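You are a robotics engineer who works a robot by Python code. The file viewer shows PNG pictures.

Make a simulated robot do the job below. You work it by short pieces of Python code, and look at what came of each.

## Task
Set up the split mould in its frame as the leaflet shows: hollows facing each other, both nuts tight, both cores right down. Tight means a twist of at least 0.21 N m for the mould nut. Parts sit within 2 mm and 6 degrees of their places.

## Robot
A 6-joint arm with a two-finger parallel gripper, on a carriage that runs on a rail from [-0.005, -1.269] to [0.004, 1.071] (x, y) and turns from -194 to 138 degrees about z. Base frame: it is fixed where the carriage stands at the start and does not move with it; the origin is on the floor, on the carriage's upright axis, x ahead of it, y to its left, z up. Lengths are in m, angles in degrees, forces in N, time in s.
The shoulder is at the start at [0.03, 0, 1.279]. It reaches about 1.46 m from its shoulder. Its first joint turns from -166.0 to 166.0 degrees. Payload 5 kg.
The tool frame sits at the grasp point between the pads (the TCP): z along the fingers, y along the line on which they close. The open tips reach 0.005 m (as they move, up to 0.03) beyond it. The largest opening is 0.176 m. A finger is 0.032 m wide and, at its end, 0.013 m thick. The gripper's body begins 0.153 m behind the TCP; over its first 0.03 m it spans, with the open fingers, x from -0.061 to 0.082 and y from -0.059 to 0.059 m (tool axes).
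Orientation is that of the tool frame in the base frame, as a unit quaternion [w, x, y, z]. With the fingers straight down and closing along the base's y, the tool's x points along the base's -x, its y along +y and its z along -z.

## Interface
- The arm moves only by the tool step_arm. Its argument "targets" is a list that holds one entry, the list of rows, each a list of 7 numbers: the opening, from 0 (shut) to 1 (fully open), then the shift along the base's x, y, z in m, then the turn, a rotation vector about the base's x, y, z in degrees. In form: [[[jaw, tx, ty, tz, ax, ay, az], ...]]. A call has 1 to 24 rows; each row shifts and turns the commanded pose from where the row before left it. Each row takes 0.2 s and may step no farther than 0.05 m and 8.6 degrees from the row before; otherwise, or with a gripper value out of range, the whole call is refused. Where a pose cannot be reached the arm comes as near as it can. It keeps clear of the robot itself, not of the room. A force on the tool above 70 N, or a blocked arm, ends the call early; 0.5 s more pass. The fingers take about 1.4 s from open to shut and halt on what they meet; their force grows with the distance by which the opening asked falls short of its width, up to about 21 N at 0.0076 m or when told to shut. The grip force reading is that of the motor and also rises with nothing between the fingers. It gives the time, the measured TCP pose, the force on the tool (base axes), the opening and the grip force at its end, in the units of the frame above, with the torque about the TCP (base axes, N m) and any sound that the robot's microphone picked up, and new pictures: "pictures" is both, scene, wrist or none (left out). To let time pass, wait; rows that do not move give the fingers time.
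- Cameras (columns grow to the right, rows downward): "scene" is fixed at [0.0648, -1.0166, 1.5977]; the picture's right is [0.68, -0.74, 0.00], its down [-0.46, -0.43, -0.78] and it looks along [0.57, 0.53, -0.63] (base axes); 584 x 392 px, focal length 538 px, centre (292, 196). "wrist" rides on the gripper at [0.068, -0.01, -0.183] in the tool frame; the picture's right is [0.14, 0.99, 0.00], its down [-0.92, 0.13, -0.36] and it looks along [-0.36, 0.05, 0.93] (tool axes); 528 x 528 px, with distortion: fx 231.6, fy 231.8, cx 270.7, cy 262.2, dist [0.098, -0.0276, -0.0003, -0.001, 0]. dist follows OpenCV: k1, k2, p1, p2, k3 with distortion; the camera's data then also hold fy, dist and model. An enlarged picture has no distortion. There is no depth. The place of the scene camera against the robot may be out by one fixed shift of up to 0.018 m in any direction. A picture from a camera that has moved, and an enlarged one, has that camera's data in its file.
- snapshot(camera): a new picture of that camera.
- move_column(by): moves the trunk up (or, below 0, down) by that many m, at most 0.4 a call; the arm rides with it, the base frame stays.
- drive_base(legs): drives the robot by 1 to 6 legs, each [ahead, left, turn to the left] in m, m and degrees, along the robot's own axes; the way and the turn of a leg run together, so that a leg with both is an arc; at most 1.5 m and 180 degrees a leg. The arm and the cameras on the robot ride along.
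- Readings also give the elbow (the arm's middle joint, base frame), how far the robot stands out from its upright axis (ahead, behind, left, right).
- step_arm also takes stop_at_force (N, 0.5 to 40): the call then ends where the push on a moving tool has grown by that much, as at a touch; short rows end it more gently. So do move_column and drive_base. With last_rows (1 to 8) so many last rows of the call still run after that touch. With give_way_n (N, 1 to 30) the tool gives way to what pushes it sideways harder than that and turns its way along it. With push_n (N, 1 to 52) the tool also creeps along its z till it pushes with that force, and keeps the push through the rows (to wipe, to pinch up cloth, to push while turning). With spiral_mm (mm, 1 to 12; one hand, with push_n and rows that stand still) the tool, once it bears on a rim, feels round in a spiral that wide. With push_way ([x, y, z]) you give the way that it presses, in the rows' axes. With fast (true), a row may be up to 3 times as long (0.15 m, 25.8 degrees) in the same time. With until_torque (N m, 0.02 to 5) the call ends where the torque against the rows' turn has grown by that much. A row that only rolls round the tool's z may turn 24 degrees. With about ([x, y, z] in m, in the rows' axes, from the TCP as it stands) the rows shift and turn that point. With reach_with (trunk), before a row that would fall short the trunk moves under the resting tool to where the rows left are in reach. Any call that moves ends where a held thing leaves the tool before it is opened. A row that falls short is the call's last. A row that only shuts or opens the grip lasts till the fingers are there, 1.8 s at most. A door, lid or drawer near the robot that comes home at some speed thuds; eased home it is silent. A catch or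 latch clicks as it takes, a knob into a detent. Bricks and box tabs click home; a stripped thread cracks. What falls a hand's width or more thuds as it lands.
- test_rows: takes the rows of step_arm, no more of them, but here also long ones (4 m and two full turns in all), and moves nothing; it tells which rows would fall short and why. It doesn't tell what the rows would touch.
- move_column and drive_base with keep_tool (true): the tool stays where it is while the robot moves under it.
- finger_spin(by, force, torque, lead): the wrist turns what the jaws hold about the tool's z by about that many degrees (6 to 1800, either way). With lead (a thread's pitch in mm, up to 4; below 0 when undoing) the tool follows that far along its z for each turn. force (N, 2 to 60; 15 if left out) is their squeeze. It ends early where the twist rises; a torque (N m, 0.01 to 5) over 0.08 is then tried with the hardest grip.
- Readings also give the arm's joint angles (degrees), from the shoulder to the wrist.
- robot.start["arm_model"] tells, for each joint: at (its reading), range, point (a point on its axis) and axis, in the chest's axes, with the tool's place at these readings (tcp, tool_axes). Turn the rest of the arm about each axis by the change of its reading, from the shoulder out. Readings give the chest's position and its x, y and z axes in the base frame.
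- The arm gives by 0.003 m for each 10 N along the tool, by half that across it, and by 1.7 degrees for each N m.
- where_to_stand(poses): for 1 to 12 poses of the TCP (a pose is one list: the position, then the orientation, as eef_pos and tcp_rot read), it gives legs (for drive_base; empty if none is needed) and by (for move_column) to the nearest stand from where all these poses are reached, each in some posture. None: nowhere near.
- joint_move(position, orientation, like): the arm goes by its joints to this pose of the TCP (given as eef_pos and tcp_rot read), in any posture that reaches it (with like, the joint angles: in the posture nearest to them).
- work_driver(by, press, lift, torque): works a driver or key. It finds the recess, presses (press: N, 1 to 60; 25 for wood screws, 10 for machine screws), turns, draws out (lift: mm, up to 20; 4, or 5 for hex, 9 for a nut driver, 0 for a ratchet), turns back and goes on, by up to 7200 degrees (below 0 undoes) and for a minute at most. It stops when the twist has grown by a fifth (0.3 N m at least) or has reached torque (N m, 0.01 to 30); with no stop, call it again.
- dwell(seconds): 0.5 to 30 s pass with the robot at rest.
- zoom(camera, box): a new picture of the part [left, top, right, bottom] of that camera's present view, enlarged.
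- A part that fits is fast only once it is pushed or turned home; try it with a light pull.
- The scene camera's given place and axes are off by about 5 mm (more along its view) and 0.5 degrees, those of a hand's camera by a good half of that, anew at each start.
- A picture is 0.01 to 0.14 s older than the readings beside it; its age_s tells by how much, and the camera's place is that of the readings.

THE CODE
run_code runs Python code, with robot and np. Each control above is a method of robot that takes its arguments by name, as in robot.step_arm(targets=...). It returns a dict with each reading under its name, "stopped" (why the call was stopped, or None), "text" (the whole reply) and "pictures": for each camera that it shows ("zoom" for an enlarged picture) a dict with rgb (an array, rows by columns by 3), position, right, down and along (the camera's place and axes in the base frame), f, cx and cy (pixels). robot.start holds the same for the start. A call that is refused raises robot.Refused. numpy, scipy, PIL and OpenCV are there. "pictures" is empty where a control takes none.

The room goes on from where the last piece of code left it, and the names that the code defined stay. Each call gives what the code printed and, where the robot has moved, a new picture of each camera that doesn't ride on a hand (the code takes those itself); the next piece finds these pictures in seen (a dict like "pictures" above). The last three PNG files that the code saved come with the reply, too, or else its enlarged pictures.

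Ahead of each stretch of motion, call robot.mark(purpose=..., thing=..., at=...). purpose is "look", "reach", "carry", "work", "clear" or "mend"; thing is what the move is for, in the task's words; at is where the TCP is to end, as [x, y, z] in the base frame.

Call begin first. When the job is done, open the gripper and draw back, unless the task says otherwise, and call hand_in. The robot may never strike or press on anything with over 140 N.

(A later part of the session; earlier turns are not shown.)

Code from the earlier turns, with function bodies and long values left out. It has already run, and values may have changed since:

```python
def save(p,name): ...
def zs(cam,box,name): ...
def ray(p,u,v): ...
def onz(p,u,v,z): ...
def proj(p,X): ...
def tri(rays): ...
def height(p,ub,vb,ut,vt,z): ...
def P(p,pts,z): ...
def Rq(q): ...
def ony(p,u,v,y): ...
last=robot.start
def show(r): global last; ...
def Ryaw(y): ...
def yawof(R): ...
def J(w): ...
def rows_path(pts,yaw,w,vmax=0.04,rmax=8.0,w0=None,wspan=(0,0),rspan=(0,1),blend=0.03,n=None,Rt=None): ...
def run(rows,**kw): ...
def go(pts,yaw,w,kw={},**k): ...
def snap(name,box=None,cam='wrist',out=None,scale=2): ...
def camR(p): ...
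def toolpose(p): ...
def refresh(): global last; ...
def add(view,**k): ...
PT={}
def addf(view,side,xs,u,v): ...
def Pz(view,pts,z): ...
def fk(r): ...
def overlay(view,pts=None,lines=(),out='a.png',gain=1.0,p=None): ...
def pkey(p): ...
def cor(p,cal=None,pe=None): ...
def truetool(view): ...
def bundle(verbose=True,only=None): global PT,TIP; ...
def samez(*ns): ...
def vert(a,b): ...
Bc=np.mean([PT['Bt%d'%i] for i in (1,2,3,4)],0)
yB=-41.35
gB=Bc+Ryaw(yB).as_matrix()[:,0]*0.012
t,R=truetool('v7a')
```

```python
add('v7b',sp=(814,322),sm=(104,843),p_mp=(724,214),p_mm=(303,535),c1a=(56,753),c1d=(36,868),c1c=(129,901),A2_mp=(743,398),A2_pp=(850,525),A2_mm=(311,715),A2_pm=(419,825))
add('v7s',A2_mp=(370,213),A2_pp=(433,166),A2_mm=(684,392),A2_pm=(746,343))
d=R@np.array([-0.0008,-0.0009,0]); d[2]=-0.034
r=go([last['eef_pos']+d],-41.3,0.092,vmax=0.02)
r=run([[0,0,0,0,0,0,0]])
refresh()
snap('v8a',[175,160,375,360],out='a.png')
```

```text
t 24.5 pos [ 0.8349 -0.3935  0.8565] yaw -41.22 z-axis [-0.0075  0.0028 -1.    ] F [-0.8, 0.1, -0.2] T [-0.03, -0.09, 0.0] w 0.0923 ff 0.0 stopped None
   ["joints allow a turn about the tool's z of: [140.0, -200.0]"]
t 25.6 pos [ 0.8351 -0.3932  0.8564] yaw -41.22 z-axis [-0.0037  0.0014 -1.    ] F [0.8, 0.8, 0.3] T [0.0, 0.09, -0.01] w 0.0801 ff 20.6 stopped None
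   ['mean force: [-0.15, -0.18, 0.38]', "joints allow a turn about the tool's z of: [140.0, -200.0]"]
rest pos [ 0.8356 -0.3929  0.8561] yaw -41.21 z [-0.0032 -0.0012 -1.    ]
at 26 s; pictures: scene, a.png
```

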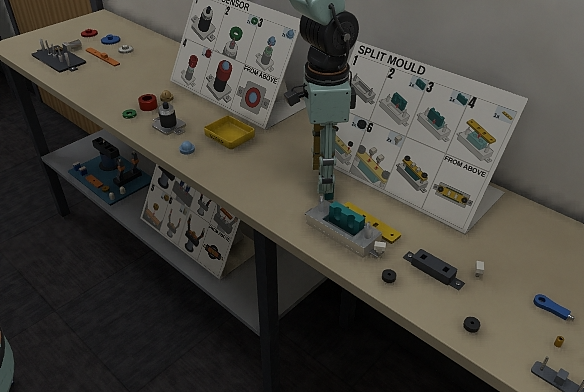

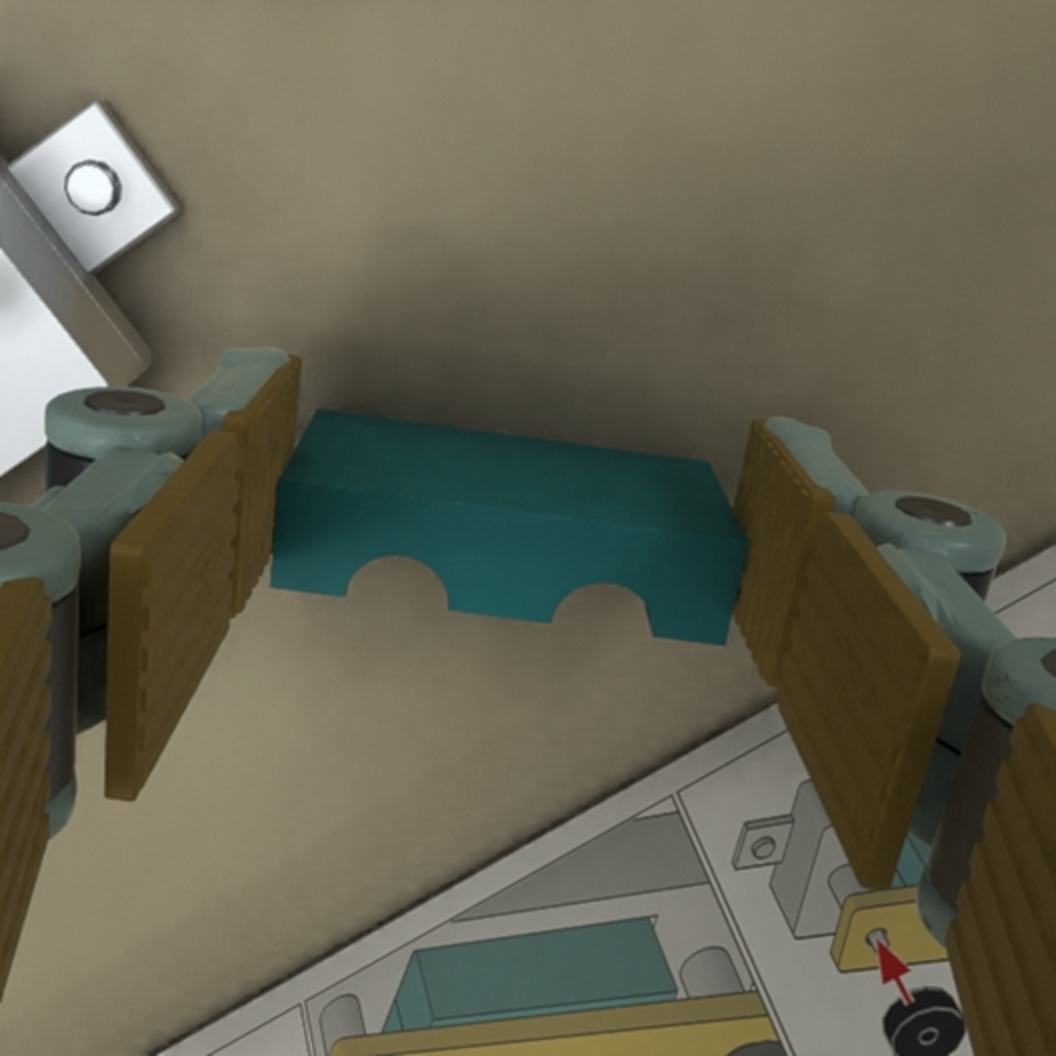

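```python
robot.mark(purpose='carry',thing='second mould half',at=[0.732,-0.5227,0.864])
r=go([[0.835,-0.393,0.945],[0.727,-0.5227,0.945],[0.728,-0.5227,0.892]],-0.2,0,vmax=0.035,blend=0.032,rspan=(0.15,0.8))
refresh()
snap('v9a',[175,160,375,360],out='a.png')
snap('v9s',[300,185,400,260],cam='scene',out='b.png')
```

```text
t 28.3 pos [ 0.7274 -0.5244  0.8923] yaw -0.34 z-axis [ 0.     0.002 -1.   ] F [-0.2, 0.4, -0.9] T [0.01, -0.01, 0.0] w 0.0801 ff 20.5 stopped None
   ["joints allow a turn about the tool's z of: [190.0, -150.0]"]
rest pos [ 0.7285 -0.5245  0.8923] yaw -0.18 z [ 0.0014  0.0039 -1.    ]
at 28 s; pictures: scene, a.png, b.png
```

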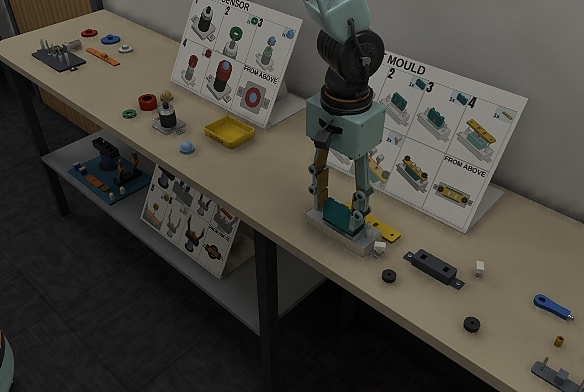

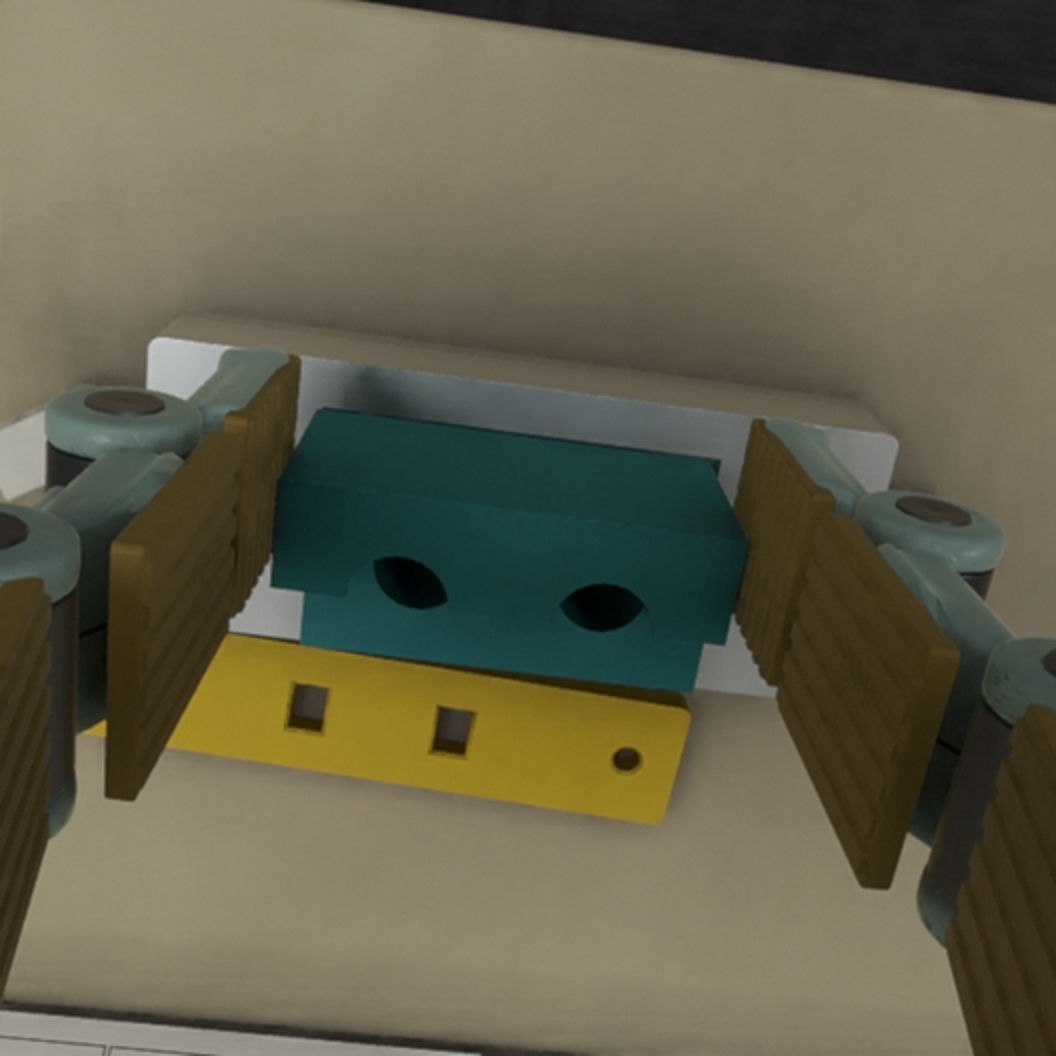

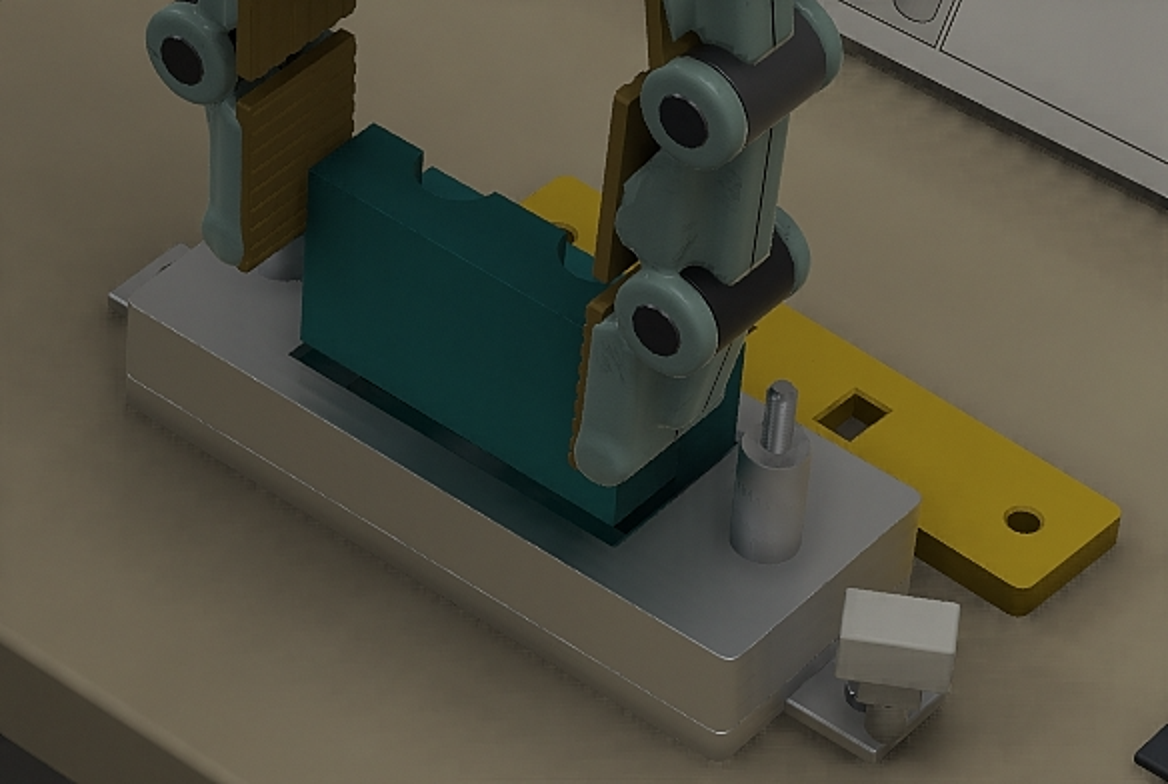

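```python
add('v9a',p_mp=(720,460),bp=(626,760),A2_pp=(694,692),A2_pm=(301,643),q1=(453,732),q2=(307,708),H3b_mm=(319,408),H3b_mp=(710,462),H3t_mp=(747,543),H3t_pp=(726,644))
add('S_f',q1=(718,279),q2=(854,363))
add('v9s',H3b_mp=(300,340),H3b_mm=(613,525),H3t_mp=(310,171),H3t_pp=(374,123))
bundle(only=['H3','A2','p_','s','b','q'])
print(truetool('v9a')[0])
```

```text
{'wrist': array([-0.0017, -0.0007, -0.0013, -0.0007, -0.0005, -0.0002]), 'scene': array([-0.0018,  0.0107,  0.0054,  0.0003, -0.0038,  0.0009])}
tips {0.044: np.float64(0.02817616302883794), 0.1: np.float64(0.024258006048555707), 0.176: np.float64(0.0031830408768925363)}
rms 0.48937765973865016
pose err [ 0.0896 -0.6524  1.3542] [ 0.0002  0.0003  0.0001  0.0002 -0.0006  0.0008]
pose err [ 0.6601 -0.5349  1.0757] [-0.0002 -0.0006 -0.0001  0.0002  0.0003 -0.0001]
pose err [ 0.695  -0.3856  1.1582] [-0.0005  0.0007  0.0005 -0.0016  0.0007 -0.0002]
pose err [ 0.7482 -0.4541  1.047 ] [-0.0001 -0.0006  0.0002 -0.0001 -0.0005 -0.0008]
pose err [ 0.7516 -0.4552  1.0764] [ 0.0015  0.0003 -0.0002 -0.0004 -0.0006 -0.0001]
pose err [ 0.7769 -0.3547  1.0732] [ 0.001  -0.0007  0.0004  0.0006 -0.0001  0.0016]
pose err [ 0.8542 -0.2072  1.0815] [-0.0003  0.0003 -0.0006  0.0003  0.     -0.0015]
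pose err [ 0.8554 -0.212   1.0397] [-0.0012  0.0001 -0.0003  0.0002  0.0001 -0.0003]
A2_mm [ 0.7538 -0.5619  0.8522]
A2_mp [ 0.7541 -0.4823  0.8522]
A2_pm [ 0.7734 -0.5621  0.8523]
A2_pp [ 0.774  -0.4823  0.8526]
H3b_mm [ 0.7298 -0.5644  0.8348]
H3b_mp [ 0.7306 -0.4843  0.8345]
H3t_mp [ 0.7309 -0.4849  0.8789]
H3t_pp [ 0.75   -0.485   0.8796]
bm [ 0.8111 -0.6078  0.8078]
bp [ 0.8178 -0.484   0.8078]
p_mm [ 0.7315 -0.5638  0.8276]
p_mp [ 0.7318 -0.4806  0.8276]
p_pp [ 0.7753 -0.4809  0.8276]
q1 [ 0.8157 -0.5279  0.8077]
q2 [ 0.8138 -0.5642  0.8075]
sm [ 0.753  -0.5842  0.8676]
sp [ 0.7535 -0.4604  0.8676]
[ 0.7283 -0.5251  0.8923]
at 28 s; pictures: none, as the robot has not moved
```

```python
rows=[[0,0.0018,0.001,-0.001,0,0,0.12],[0,0.0016,0.001,-0.002,0,0,0.12]]+[[0,0,0,-0.0025,0,0,0]]*3+[[0,0,0,-0.004,0,0,0]]*3+[[0,0,0,-0.0018,0,0,0]]*5
r=run(rows,stop_at_force=8)
refresh()
snap('v10a',[175,160,375,360],out='a.png')
snap('v10s',[300,185,400,260],cam='scene',out='b.png')
```

```text
t 31.7 pos [ 0.7308 -0.521   0.8653] yaw -0.23 z-axis [ 0.002 -0.002 -1.   ] F [0.0, 0.2, 0.7] T [-0.03, 0.0, 0.02] w 0.0801 ff 20.6 stopped stopped in row 13: the force on the tool changed by as much as was asked; the commanded pose now lies on the row's line, as far along as the tool got
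   ["joints allow a turn about the tool's z of: [190.0, -150.0]", "stopped in row 13: the force on the tool changed by as much as was asked; the commanded pose now lies on the row's line, as far along as the tool got"]
rest pos [ 0.7307 -0.5218  0.8646] yaw -0.12 z [ 0.0029 -0.0034 -1.    ]
at 32 s; pictures: scene, a.png, b.png
```

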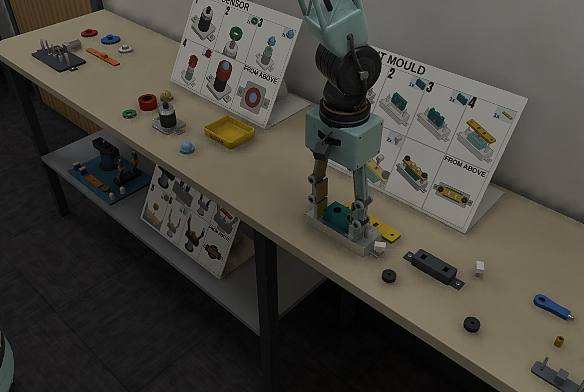

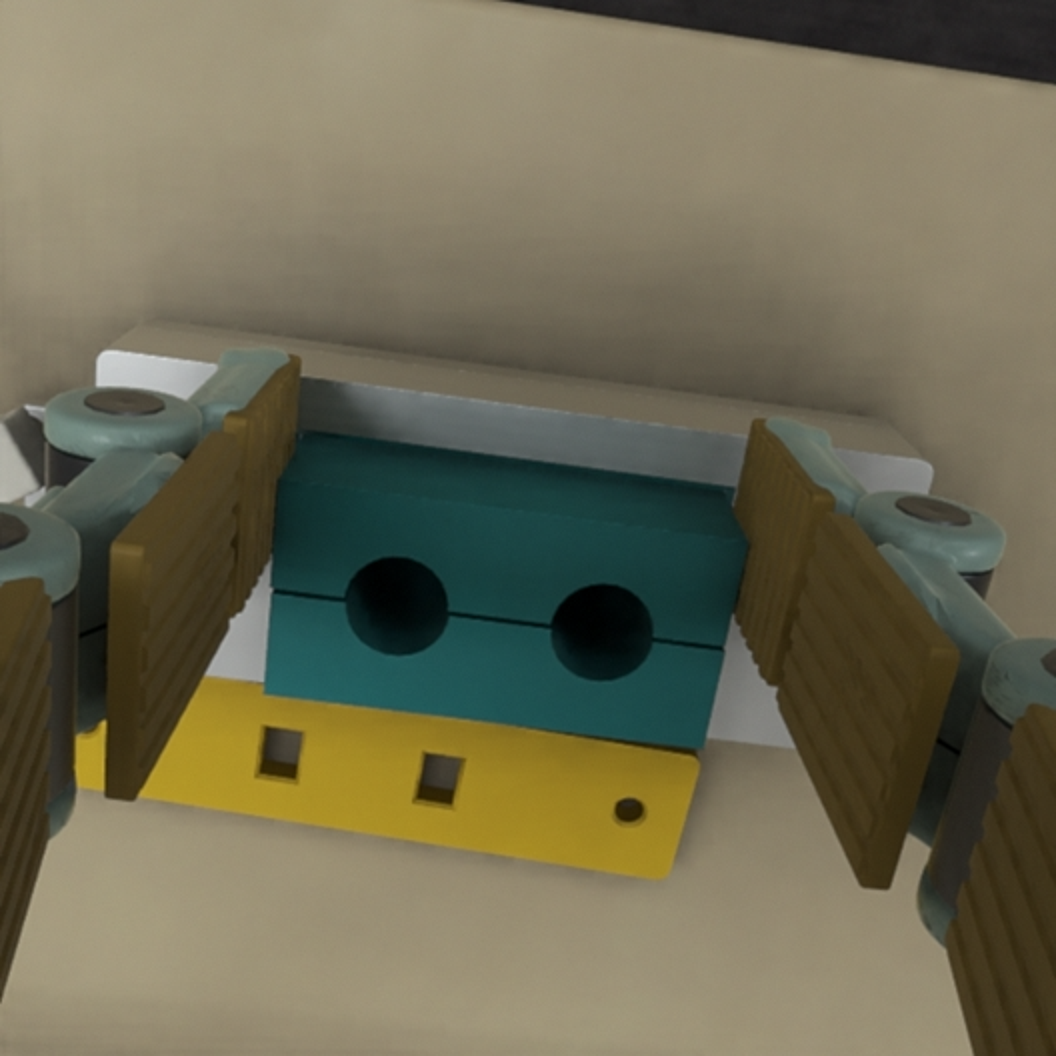

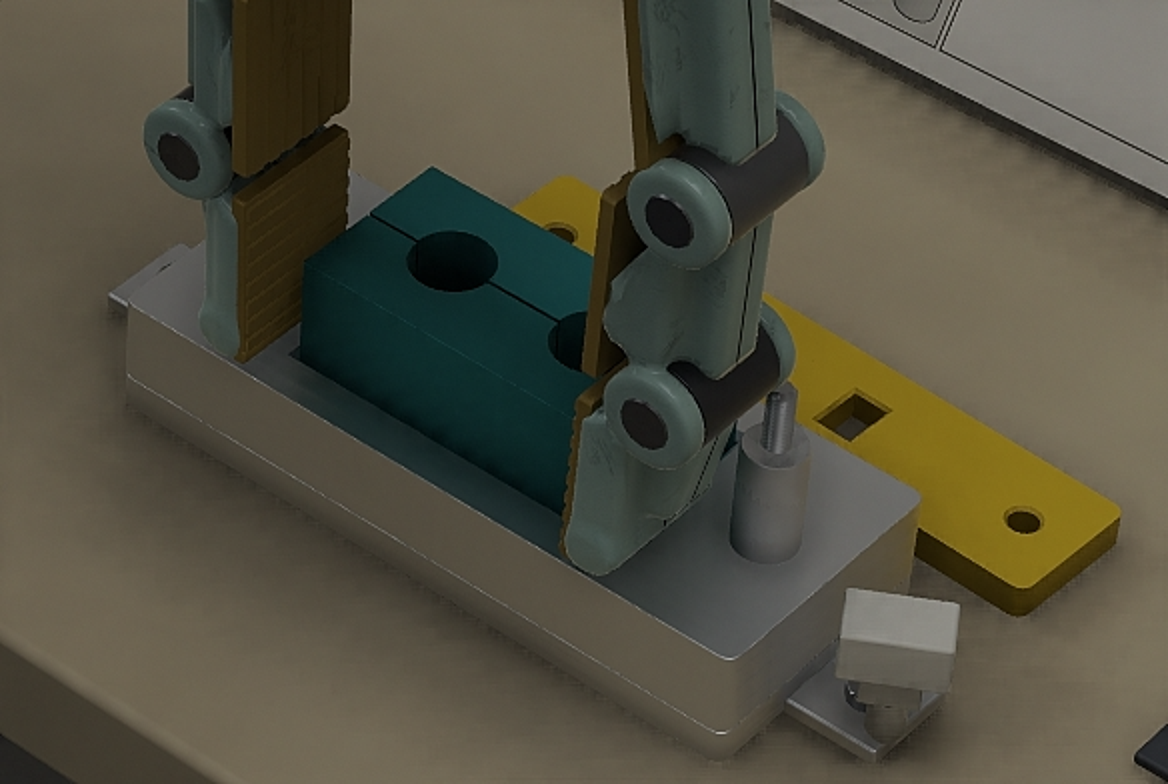

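```python
robot.mark(purpose='clear',thing='second mould half',at=[0.73,-0.522,0.915])
run([[J(0.0855),0,0,0,0,0,0]])
robot.mark(purpose='reach',thing='yellow bar',at=[0.8145,-0.546,0.815])
r=go([[0.729,-0.522,0.922],[0.8145,-0.546,0.922],[0.8145,-0.546,0.842]],-3.1,0.166,w0=0.0855,wspan=(0.2,1),rspan=(0.2,0.9),vmax=0.028,blend=0.028)
refresh()
snap('v11a',[145,135,395,385],out='a.png')
snap('v11s',[310,175,420,260],cam='scene',out='b.png')
```

```text
t 32.4 pos [ 0.7307 -0.521   0.8652] yaw -0.23 z-axis [ 0.002 -0.002 -1.   ] F [0.1, -0.2, 0.7] T [-0.01, -0.02, 0.0] w 0.0847 ff 0.0 stopped None
   ['mean force: [0.17, 0.03, -0.15]', "joints allow a turn about the tool's z of: [190.0, -150.0]"]
t 34.9 pos [ 0.8153 -0.5485  0.8413] yaw -3.21 z-axis [-0.0038  0.0061 -1.    ] F [-0.1, -0.9, 0.3] T [-0.02, -0.01, -0.02] w 0.1656 ff 0.1 stopped None
   ["joints allow a turn about the tool's z of: [190.0, -150.0]"]
rest pos [ 0.815  -0.5487  0.842 ] yaw -3.12 z [-0.0024  0.0041 -1.    ]
at 35 s; pictures: scene, a.png, b.png
```

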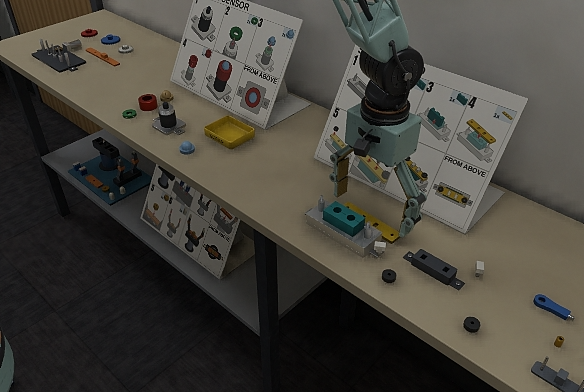

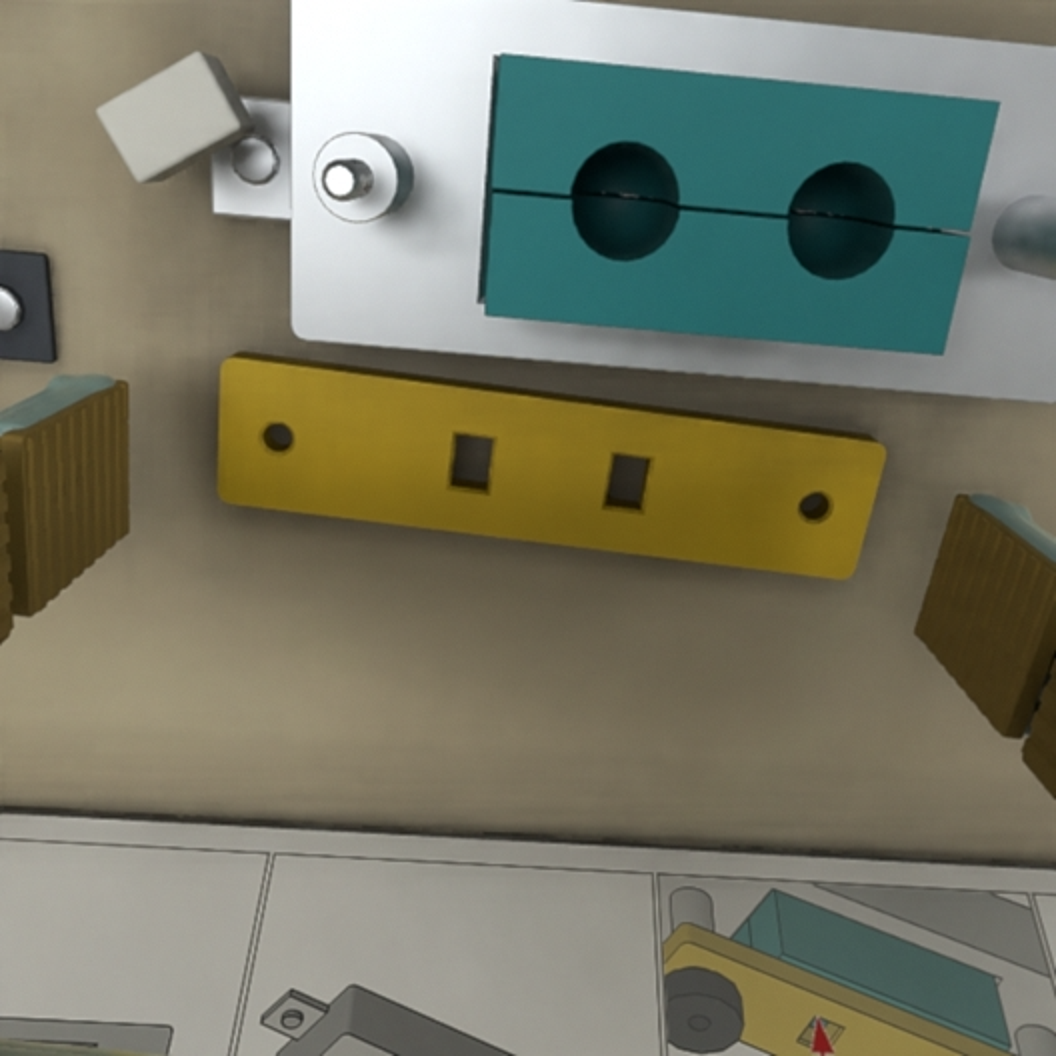

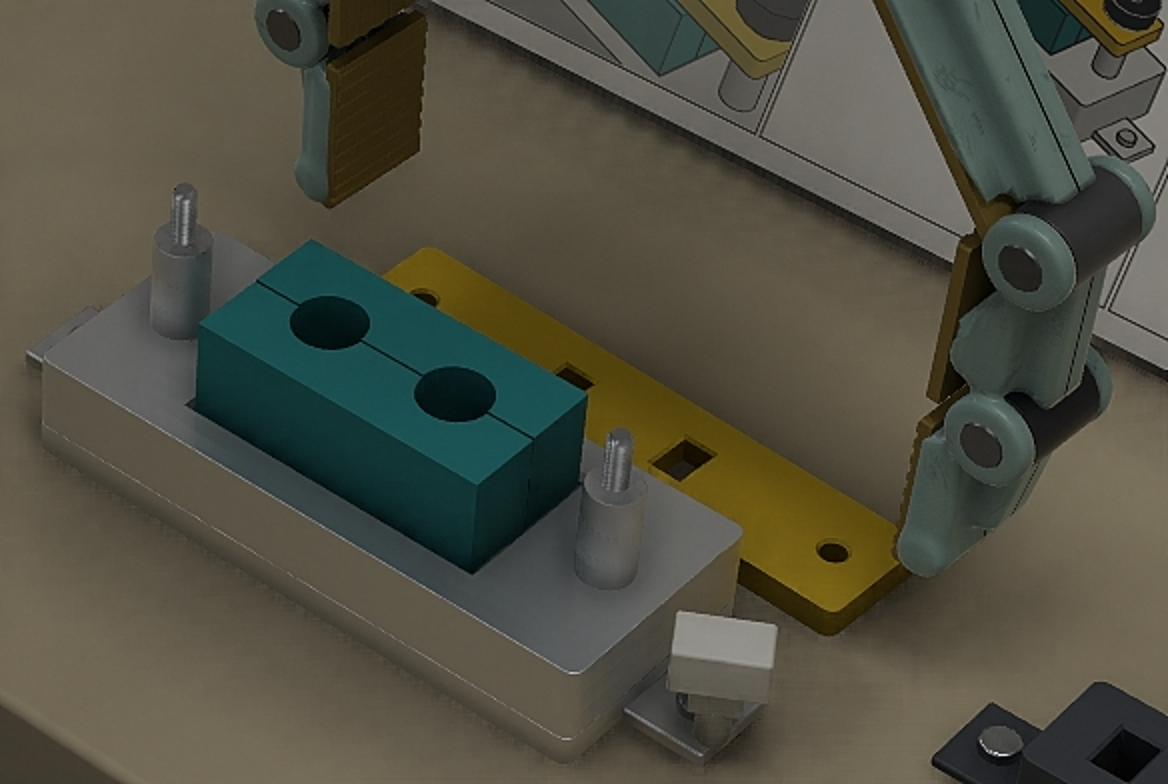

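```python
add('v11a',bm=(278,437),bp=(815,507),q1=(627,483),q2=(472,463),sm=(339,180),c1a=(199,50),c1b=(244,122),c1c=(140,184),c1d=(95,111),M_mm=(501,54),M_mp=(1000,102),M_pp=(943,355),M_pm=(485,315))
add('v11s',M_mm=(479,484),M_mp=(199,323),M_pp=(312,239),M_pm=(588,395))
addf('v11a',-1,1,129,381);addf('v11a',-1,-1,129,535);addf('v11a',1,1,957,495);addf('v11a',1,-1,914,631)
samez('M_mm','M_mp','M_pp','M_pm')
bundle(only=['M','c','s','b','q'])
t,R=truetool('v11a'); print(t,[R.T@(PT[n]-t) for n in ('bm','bp')])
E=Pz('v11a',[(219,430),(871,513)],PT['bm'][2]); print(E,np.linalg.norm(E[0]-E[1]))
snap('v11b',[150,125,238,213],out='a.png')
snap('v11c',[50,70,160,180],out='b.png')
snap('v11d',[350,150,438,238],out='c.png')
```

```text
{'wrist': array([-0.0017, -0.0007, -0.0013, -0.0009, -0.0005, -0.0002]), 'scene': array([-0.0021,  0.0106,  0.0056,  0.0003, -0.0036,  0.0008])}
tips {0.044: np.float64(0.028058871331480193), 0.1: np.float64(0.024164465976958743), 0.166: np.float64(0.0074892070222042995), 0.176: np.float64(0.0031243618913182926)}
rms 0.5021067677455168
pose err [ 0.0896 -0.6524  1.3542] [ 0.0002  0.0003  0.0001  0.0003 -0.0006  0.0009]
pose err [ 0.6601 -0.5349  1.0757] [-0.0003 -0.0005 -0.0001  0.0001  0.0003 -0.0001]
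pose err [ 0.695  -0.3856  1.1582] [-0.0006  0.0007  0.0005 -0.0016  0.0008 -0.0003]
pose err [ 0.7469 -0.5556  1.0256] [ 0.0003 -0.     -0.0004 -0.0001 -0.     -0.0002]
pose err [ 0.7482 -0.4541  1.047 ] [-0.0002 -0.0005  0.0002 -0.0001 -0.0005 -0.0009]
pose err [ 0.7516 -0.4552  1.0764] [ 0.0015  0.0004 -0.0001 -0.0005 -0.0007 -0.    ]
pose err [ 0.7769 -0.3547  1.0732] [ 0.0009 -0.0006  0.0005  0.0005 -0.0001  0.0017]
pose err [ 0.8542 -0.2072  1.0815] [-0.0003  0.0003 -0.0006  0.0003  0.     -0.0015]
pose err [ 0.8554 -0.212   1.0397] [-0.0012  0.0001 -0.0002  0.0002  0.0001 -0.0003]
M_mm [ 0.733  -0.5622  0.8526]
M_mp [ 0.7332 -0.4825  0.8526]
M_pm [ 0.7733 -0.562   0.8526]
M_pp [ 0.7738 -0.4823  0.8526]
bm [ 0.8111 -0.6077  0.8079]
bp [ 0.8178 -0.4841  0.8079]
c1a [ 0.7352 -0.6146  0.8342]
c1b [ 0.7465 -0.6075  0.8342]
c1c [ 0.7579 -0.626   0.8342]
c1d [ 0.7463 -0.633   0.8342]
q1 [ 0.8156 -0.5281  0.808 ]
q2 [ 0.8139 -0.5641  0.8075]
sm [ 0.753  -0.5843  0.8678]
sp [ 0.7534 -0.4604  0.8678]
[ 0.8153 -0.5487  0.8416] [array([ 0.0009, -0.0593,  0.0334]), array([0.001 , 0.0646, 0.0339])]
[[ 0.8106 -0.6208  0.8079]
 [ 0.8183 -0.471   0.8079]] 0.14997559929585563
at 35 s; pictures: a.png, b.png, c.png
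```

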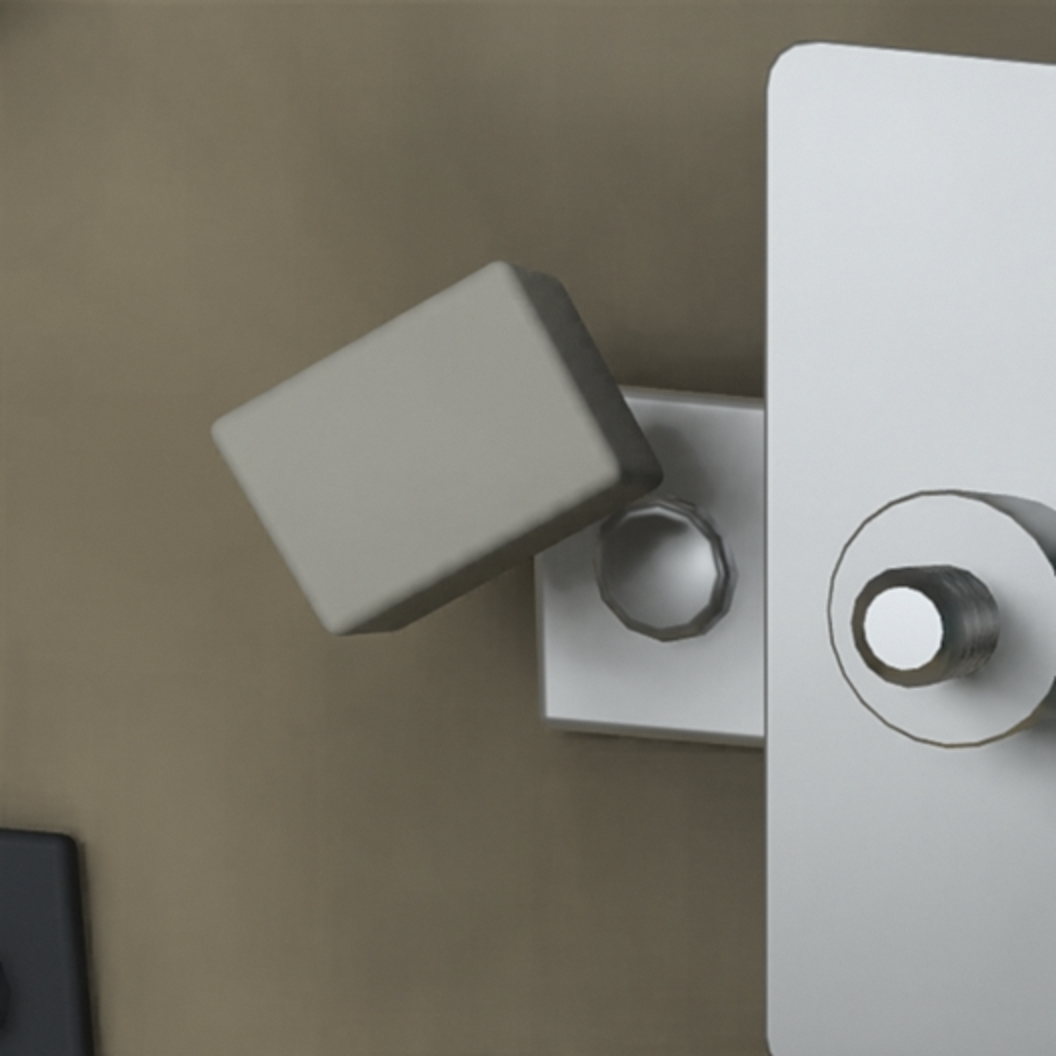

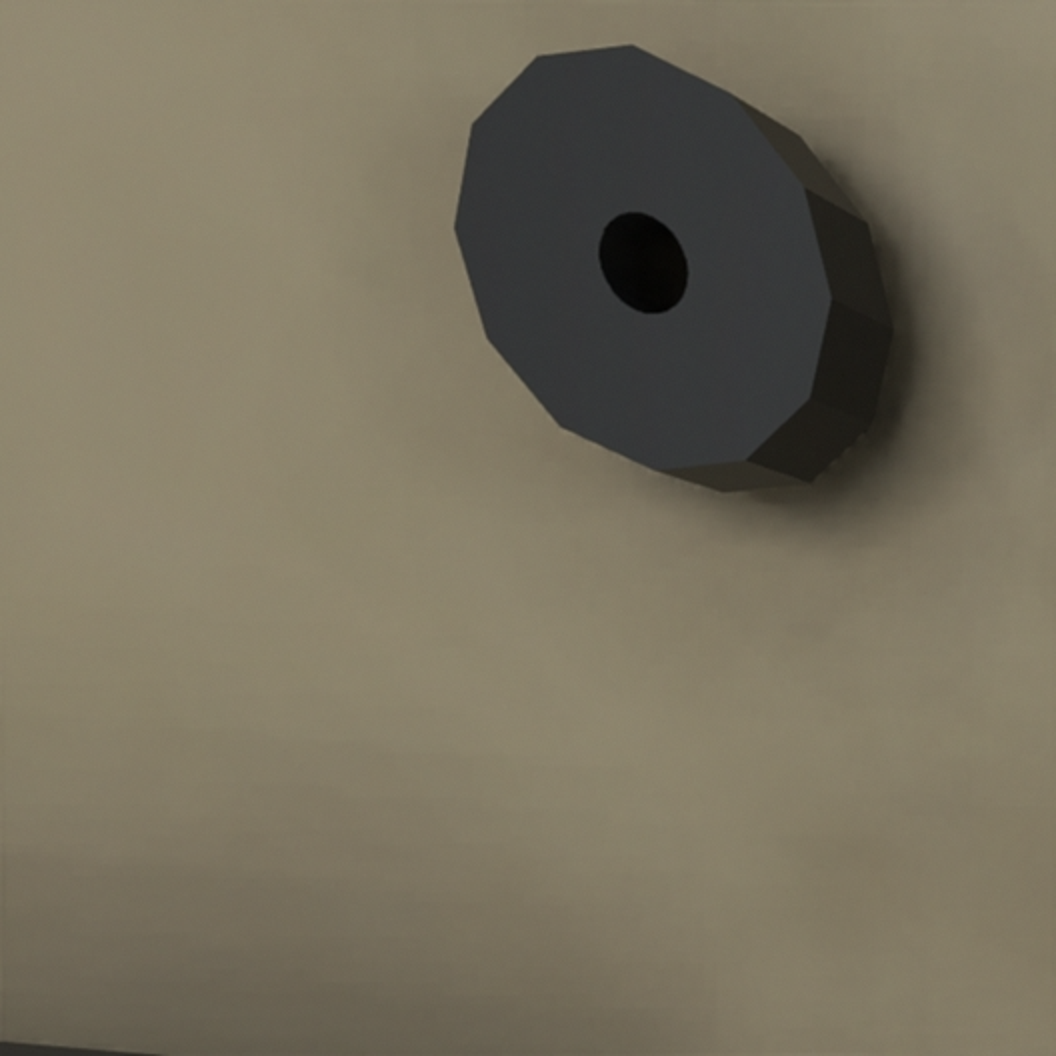

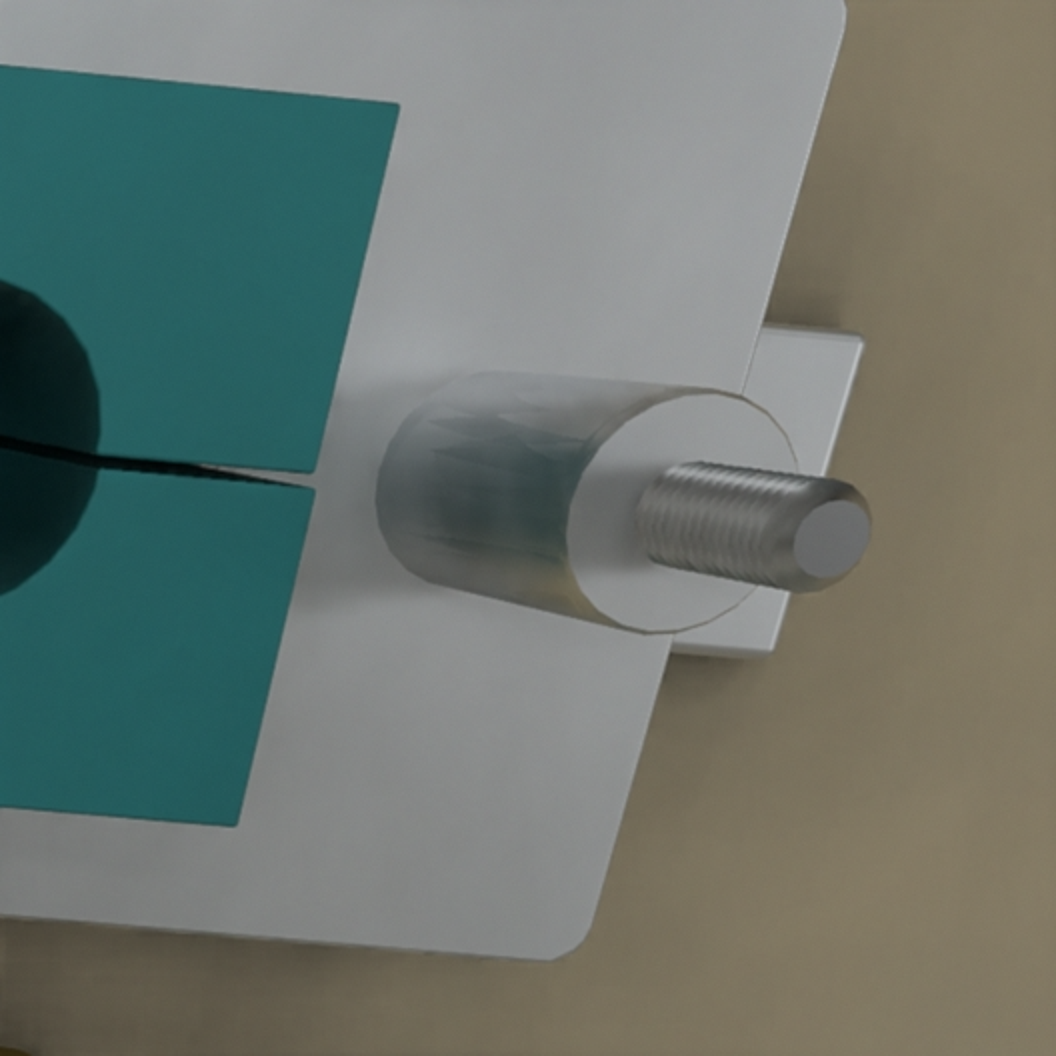

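```python
add('v11b',sm=(904,627)); add('v11d',sp=(832,538),M_mp=(401,103),M_pp=(237,828)); add('v11c',n1=(644,262))
N1=Pz('v11c',[(538,56),(632,44),(734,95),(805,189),(832,298),(811,399),(746,460),(655,471),(560,427),(487,337),(454,229),(472,124)],PT['n1'][2])
r=go([last['eef_pos']+np.array([-0.0008,0.0018,-0.0268])],-3.1,0.162,vmax=0.012)
r=run([[0,0,0,0,0,0,0]])
refresh()
snap('v12a',[145,135,395,385],out='a.png')
snap('v12s',[355,205,425,255],cam='scene',out='b.png')
```

```text
t 36.1 pos [ 0.8149 -0.5454  0.8137] yaw -3.21 z-axis [ 0.0019 -0.0021 -1.    ] F [-0.2, 0.4, 0.3] T [-0.01, -0.02, 0.01] w 0.1617 ff 0.0 stopped None
   ["joints allow a turn about the tool's z of: [190.0, -150.0]"]
t 37.2 pos [ 0.816  -0.5455  0.816 ] yaw -3.21 z-axis [ 0.0019 -0.0021 -1.    ] F [-0.8, -0.2, 3.3] T [0.02, 0.03, -0.03] w 0.1498 ff 20.2 stopped None
   ['mean force: [-0.65, -0.42, 2.1]', "joints allow a turn about the tool's z of: [190.0, -150.0]"]
rest pos [ 0.8151 -0.547   0.8151] yaw -3.14 z [ 0.0008 -0.0011 -1.    ]
at 37 s; pictures: scene, a.png, b.png
```

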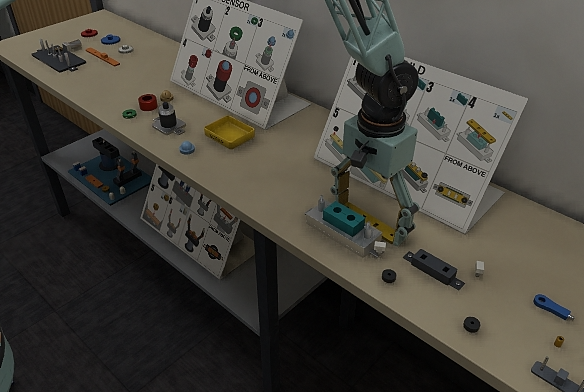

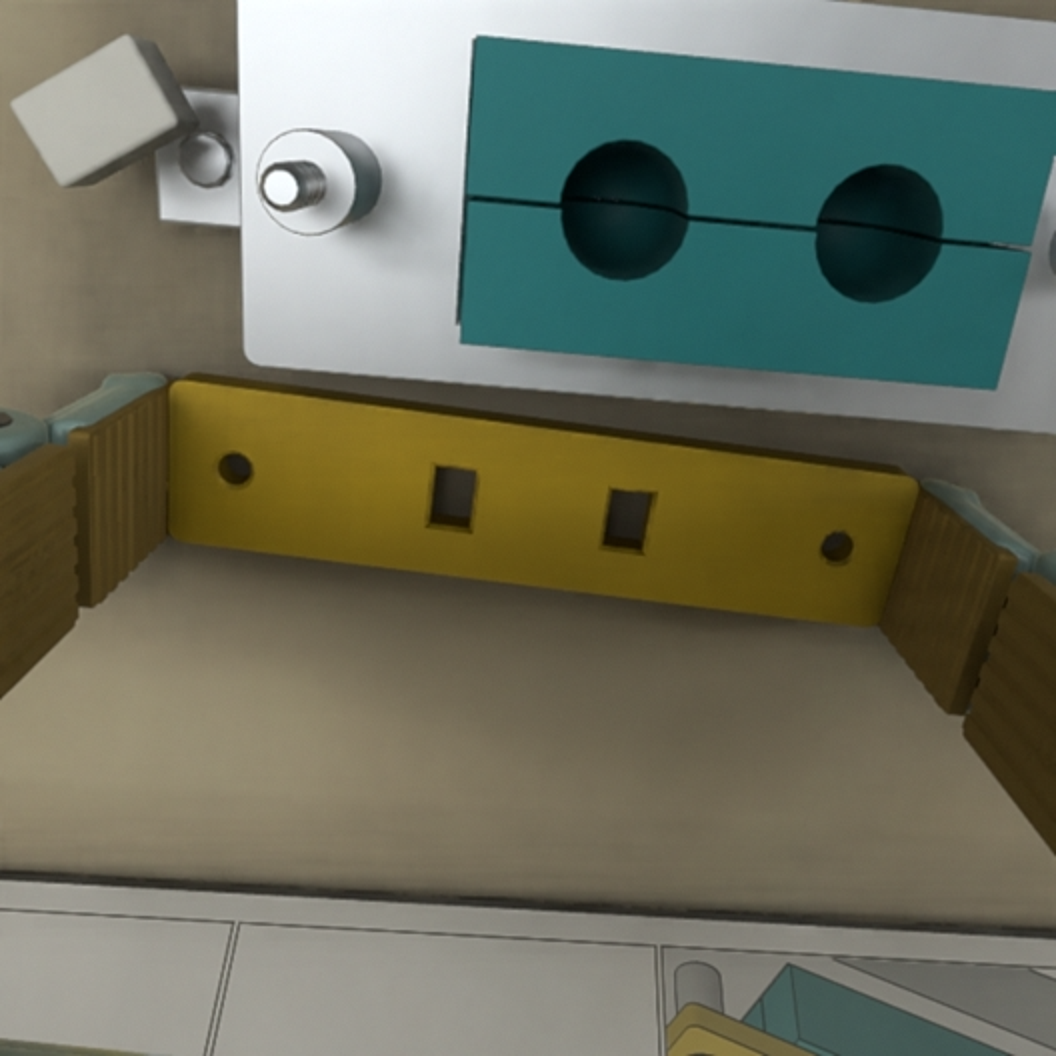

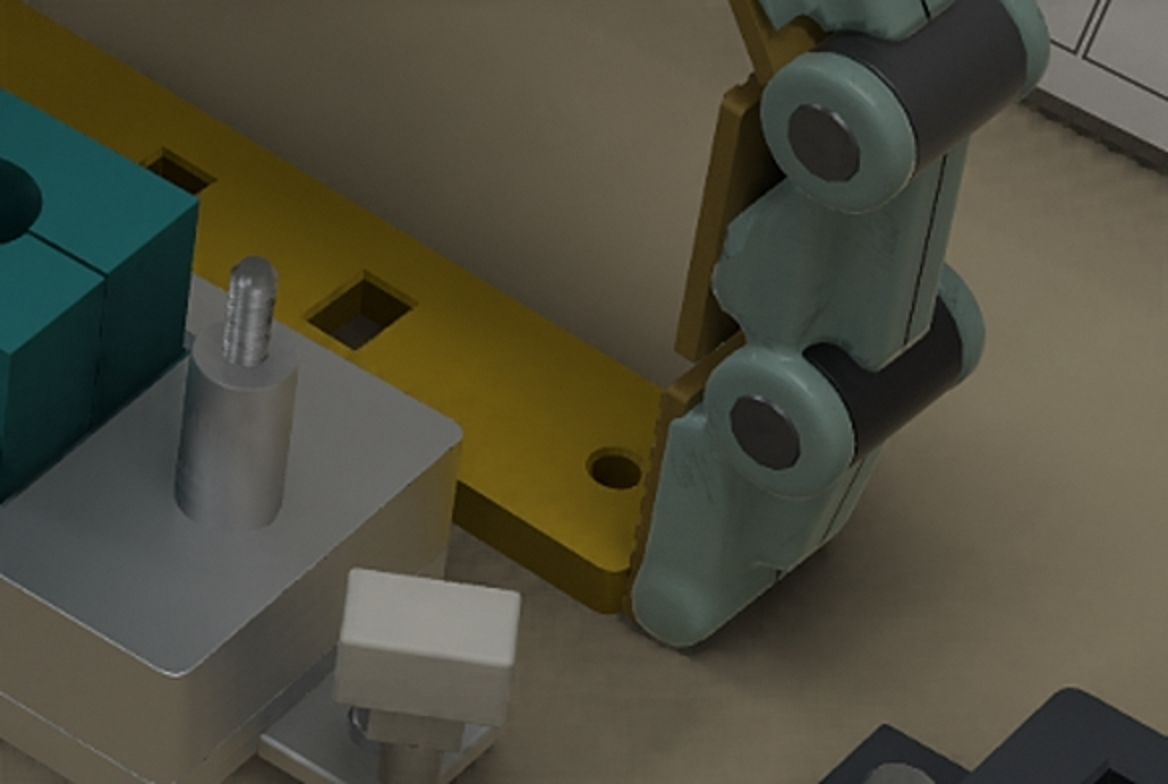

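```python
robot.mark(purpose='carry',thing='yellow bar',at=[0.7535,-0.5225,0.868])
r=go([[0.815,-0.545,0.905],[0.7537,-0.523,0.905],[0.7537,-0.523,0.8885]],-0.2,0,vmax=0.025,blend=0.022,rspan=(0.3,0.85))
refresh()
snap('v13a',[145,135,395,385],out='a.png')
snap('v13s',[300,180,400,255],cam='scene',out='b.png')
```

```text
t 39.5 pos [ 0.7508 -0.5226  0.8857] yaw -0.11 z-axis [ 0.002  0.004 -1.   ] F [-0.2, -0.3, 0.1] T [-0.04, 0.01, 0.03] w 0.1498 ff 20.7 stopped None
   ["joints allow a turn about the tool's z of: [190.0, -150.0]"]
rest pos [ 0.753  -0.5216  0.8863] yaw -0.07 z [ 0.0022  0.0034 -1.    ]
at 39 s; pictures: scene, a.png, b.png
```

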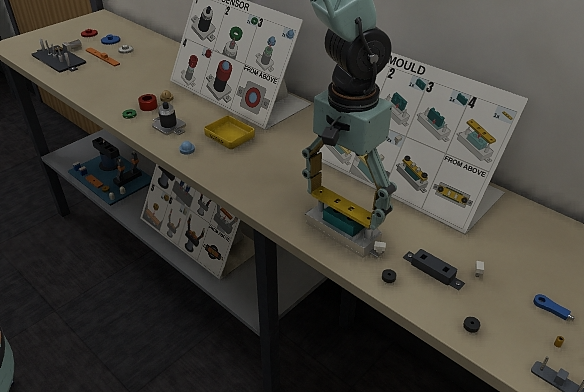

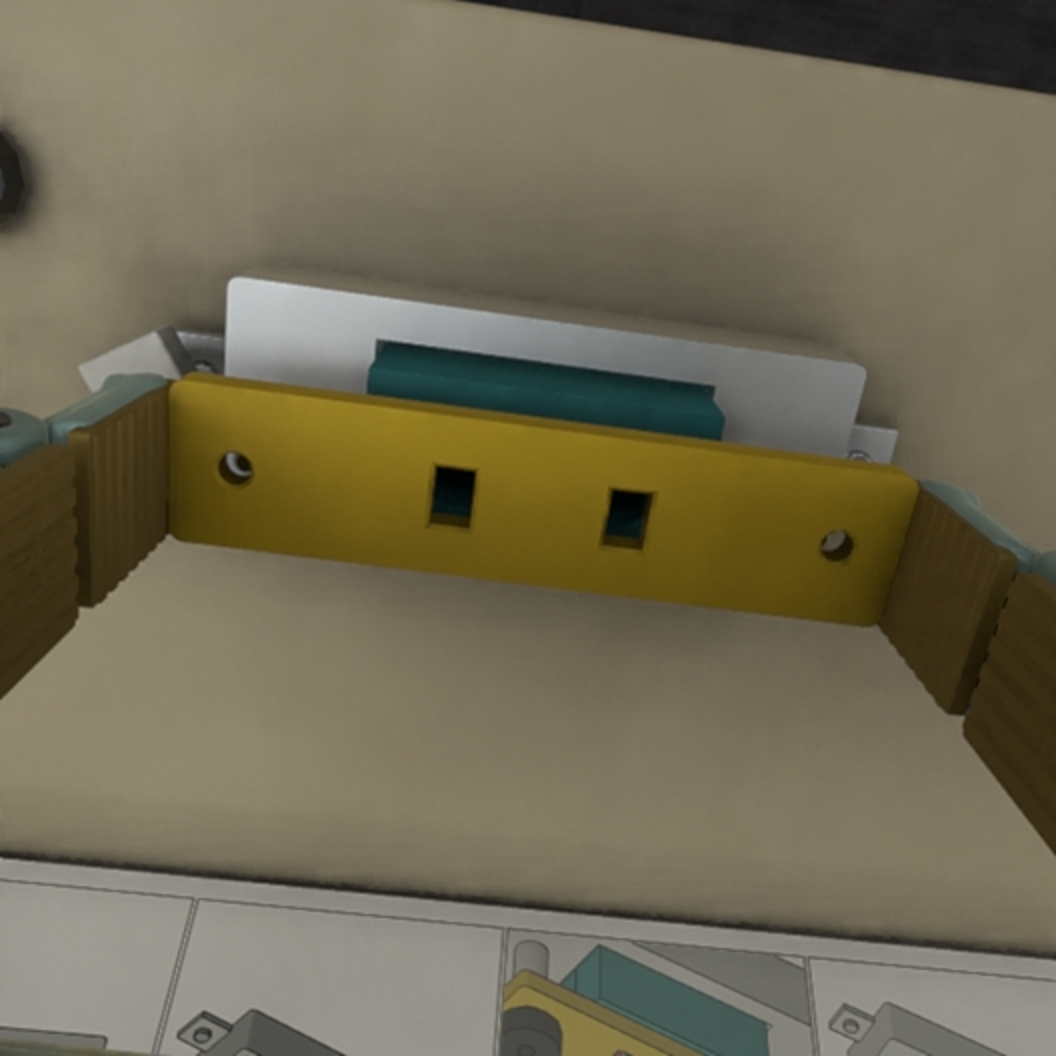

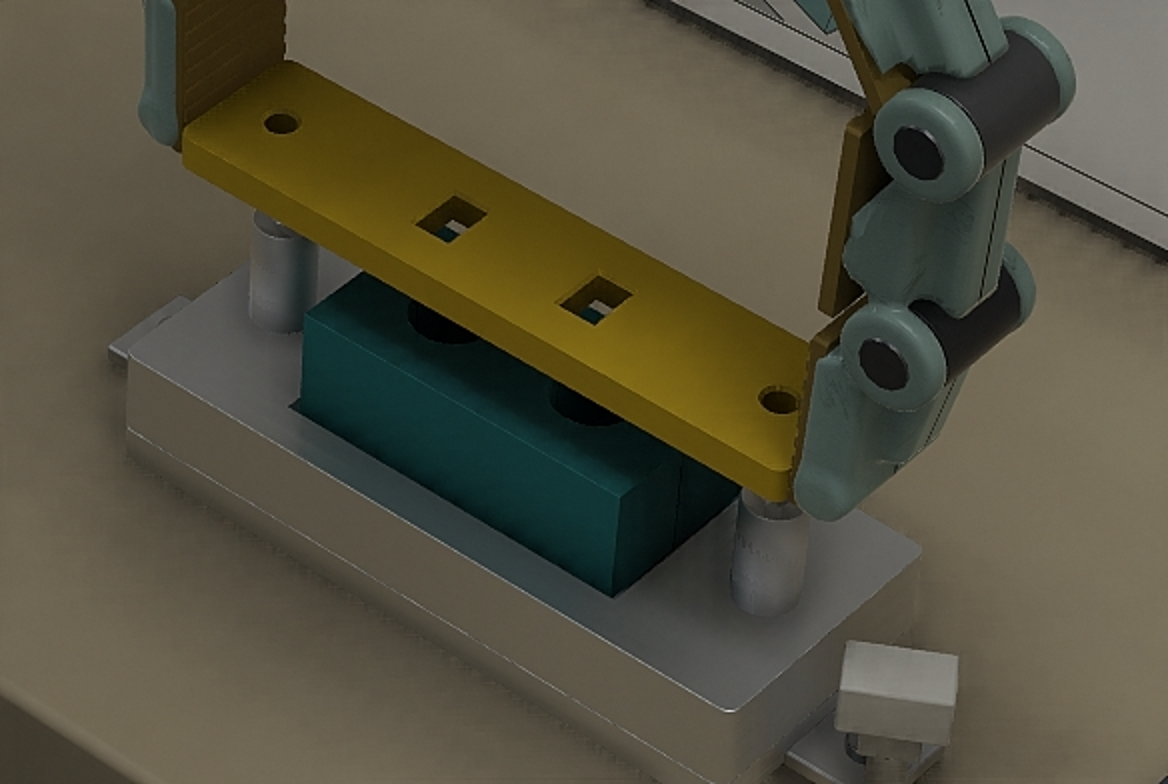

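```python
snap('v13b',[165,190,253,278],out='a.png')
snap('v13c',[290,205,378,293],out='b.png')
```

```text
at 39 s; pictures: a.png, b.png
```

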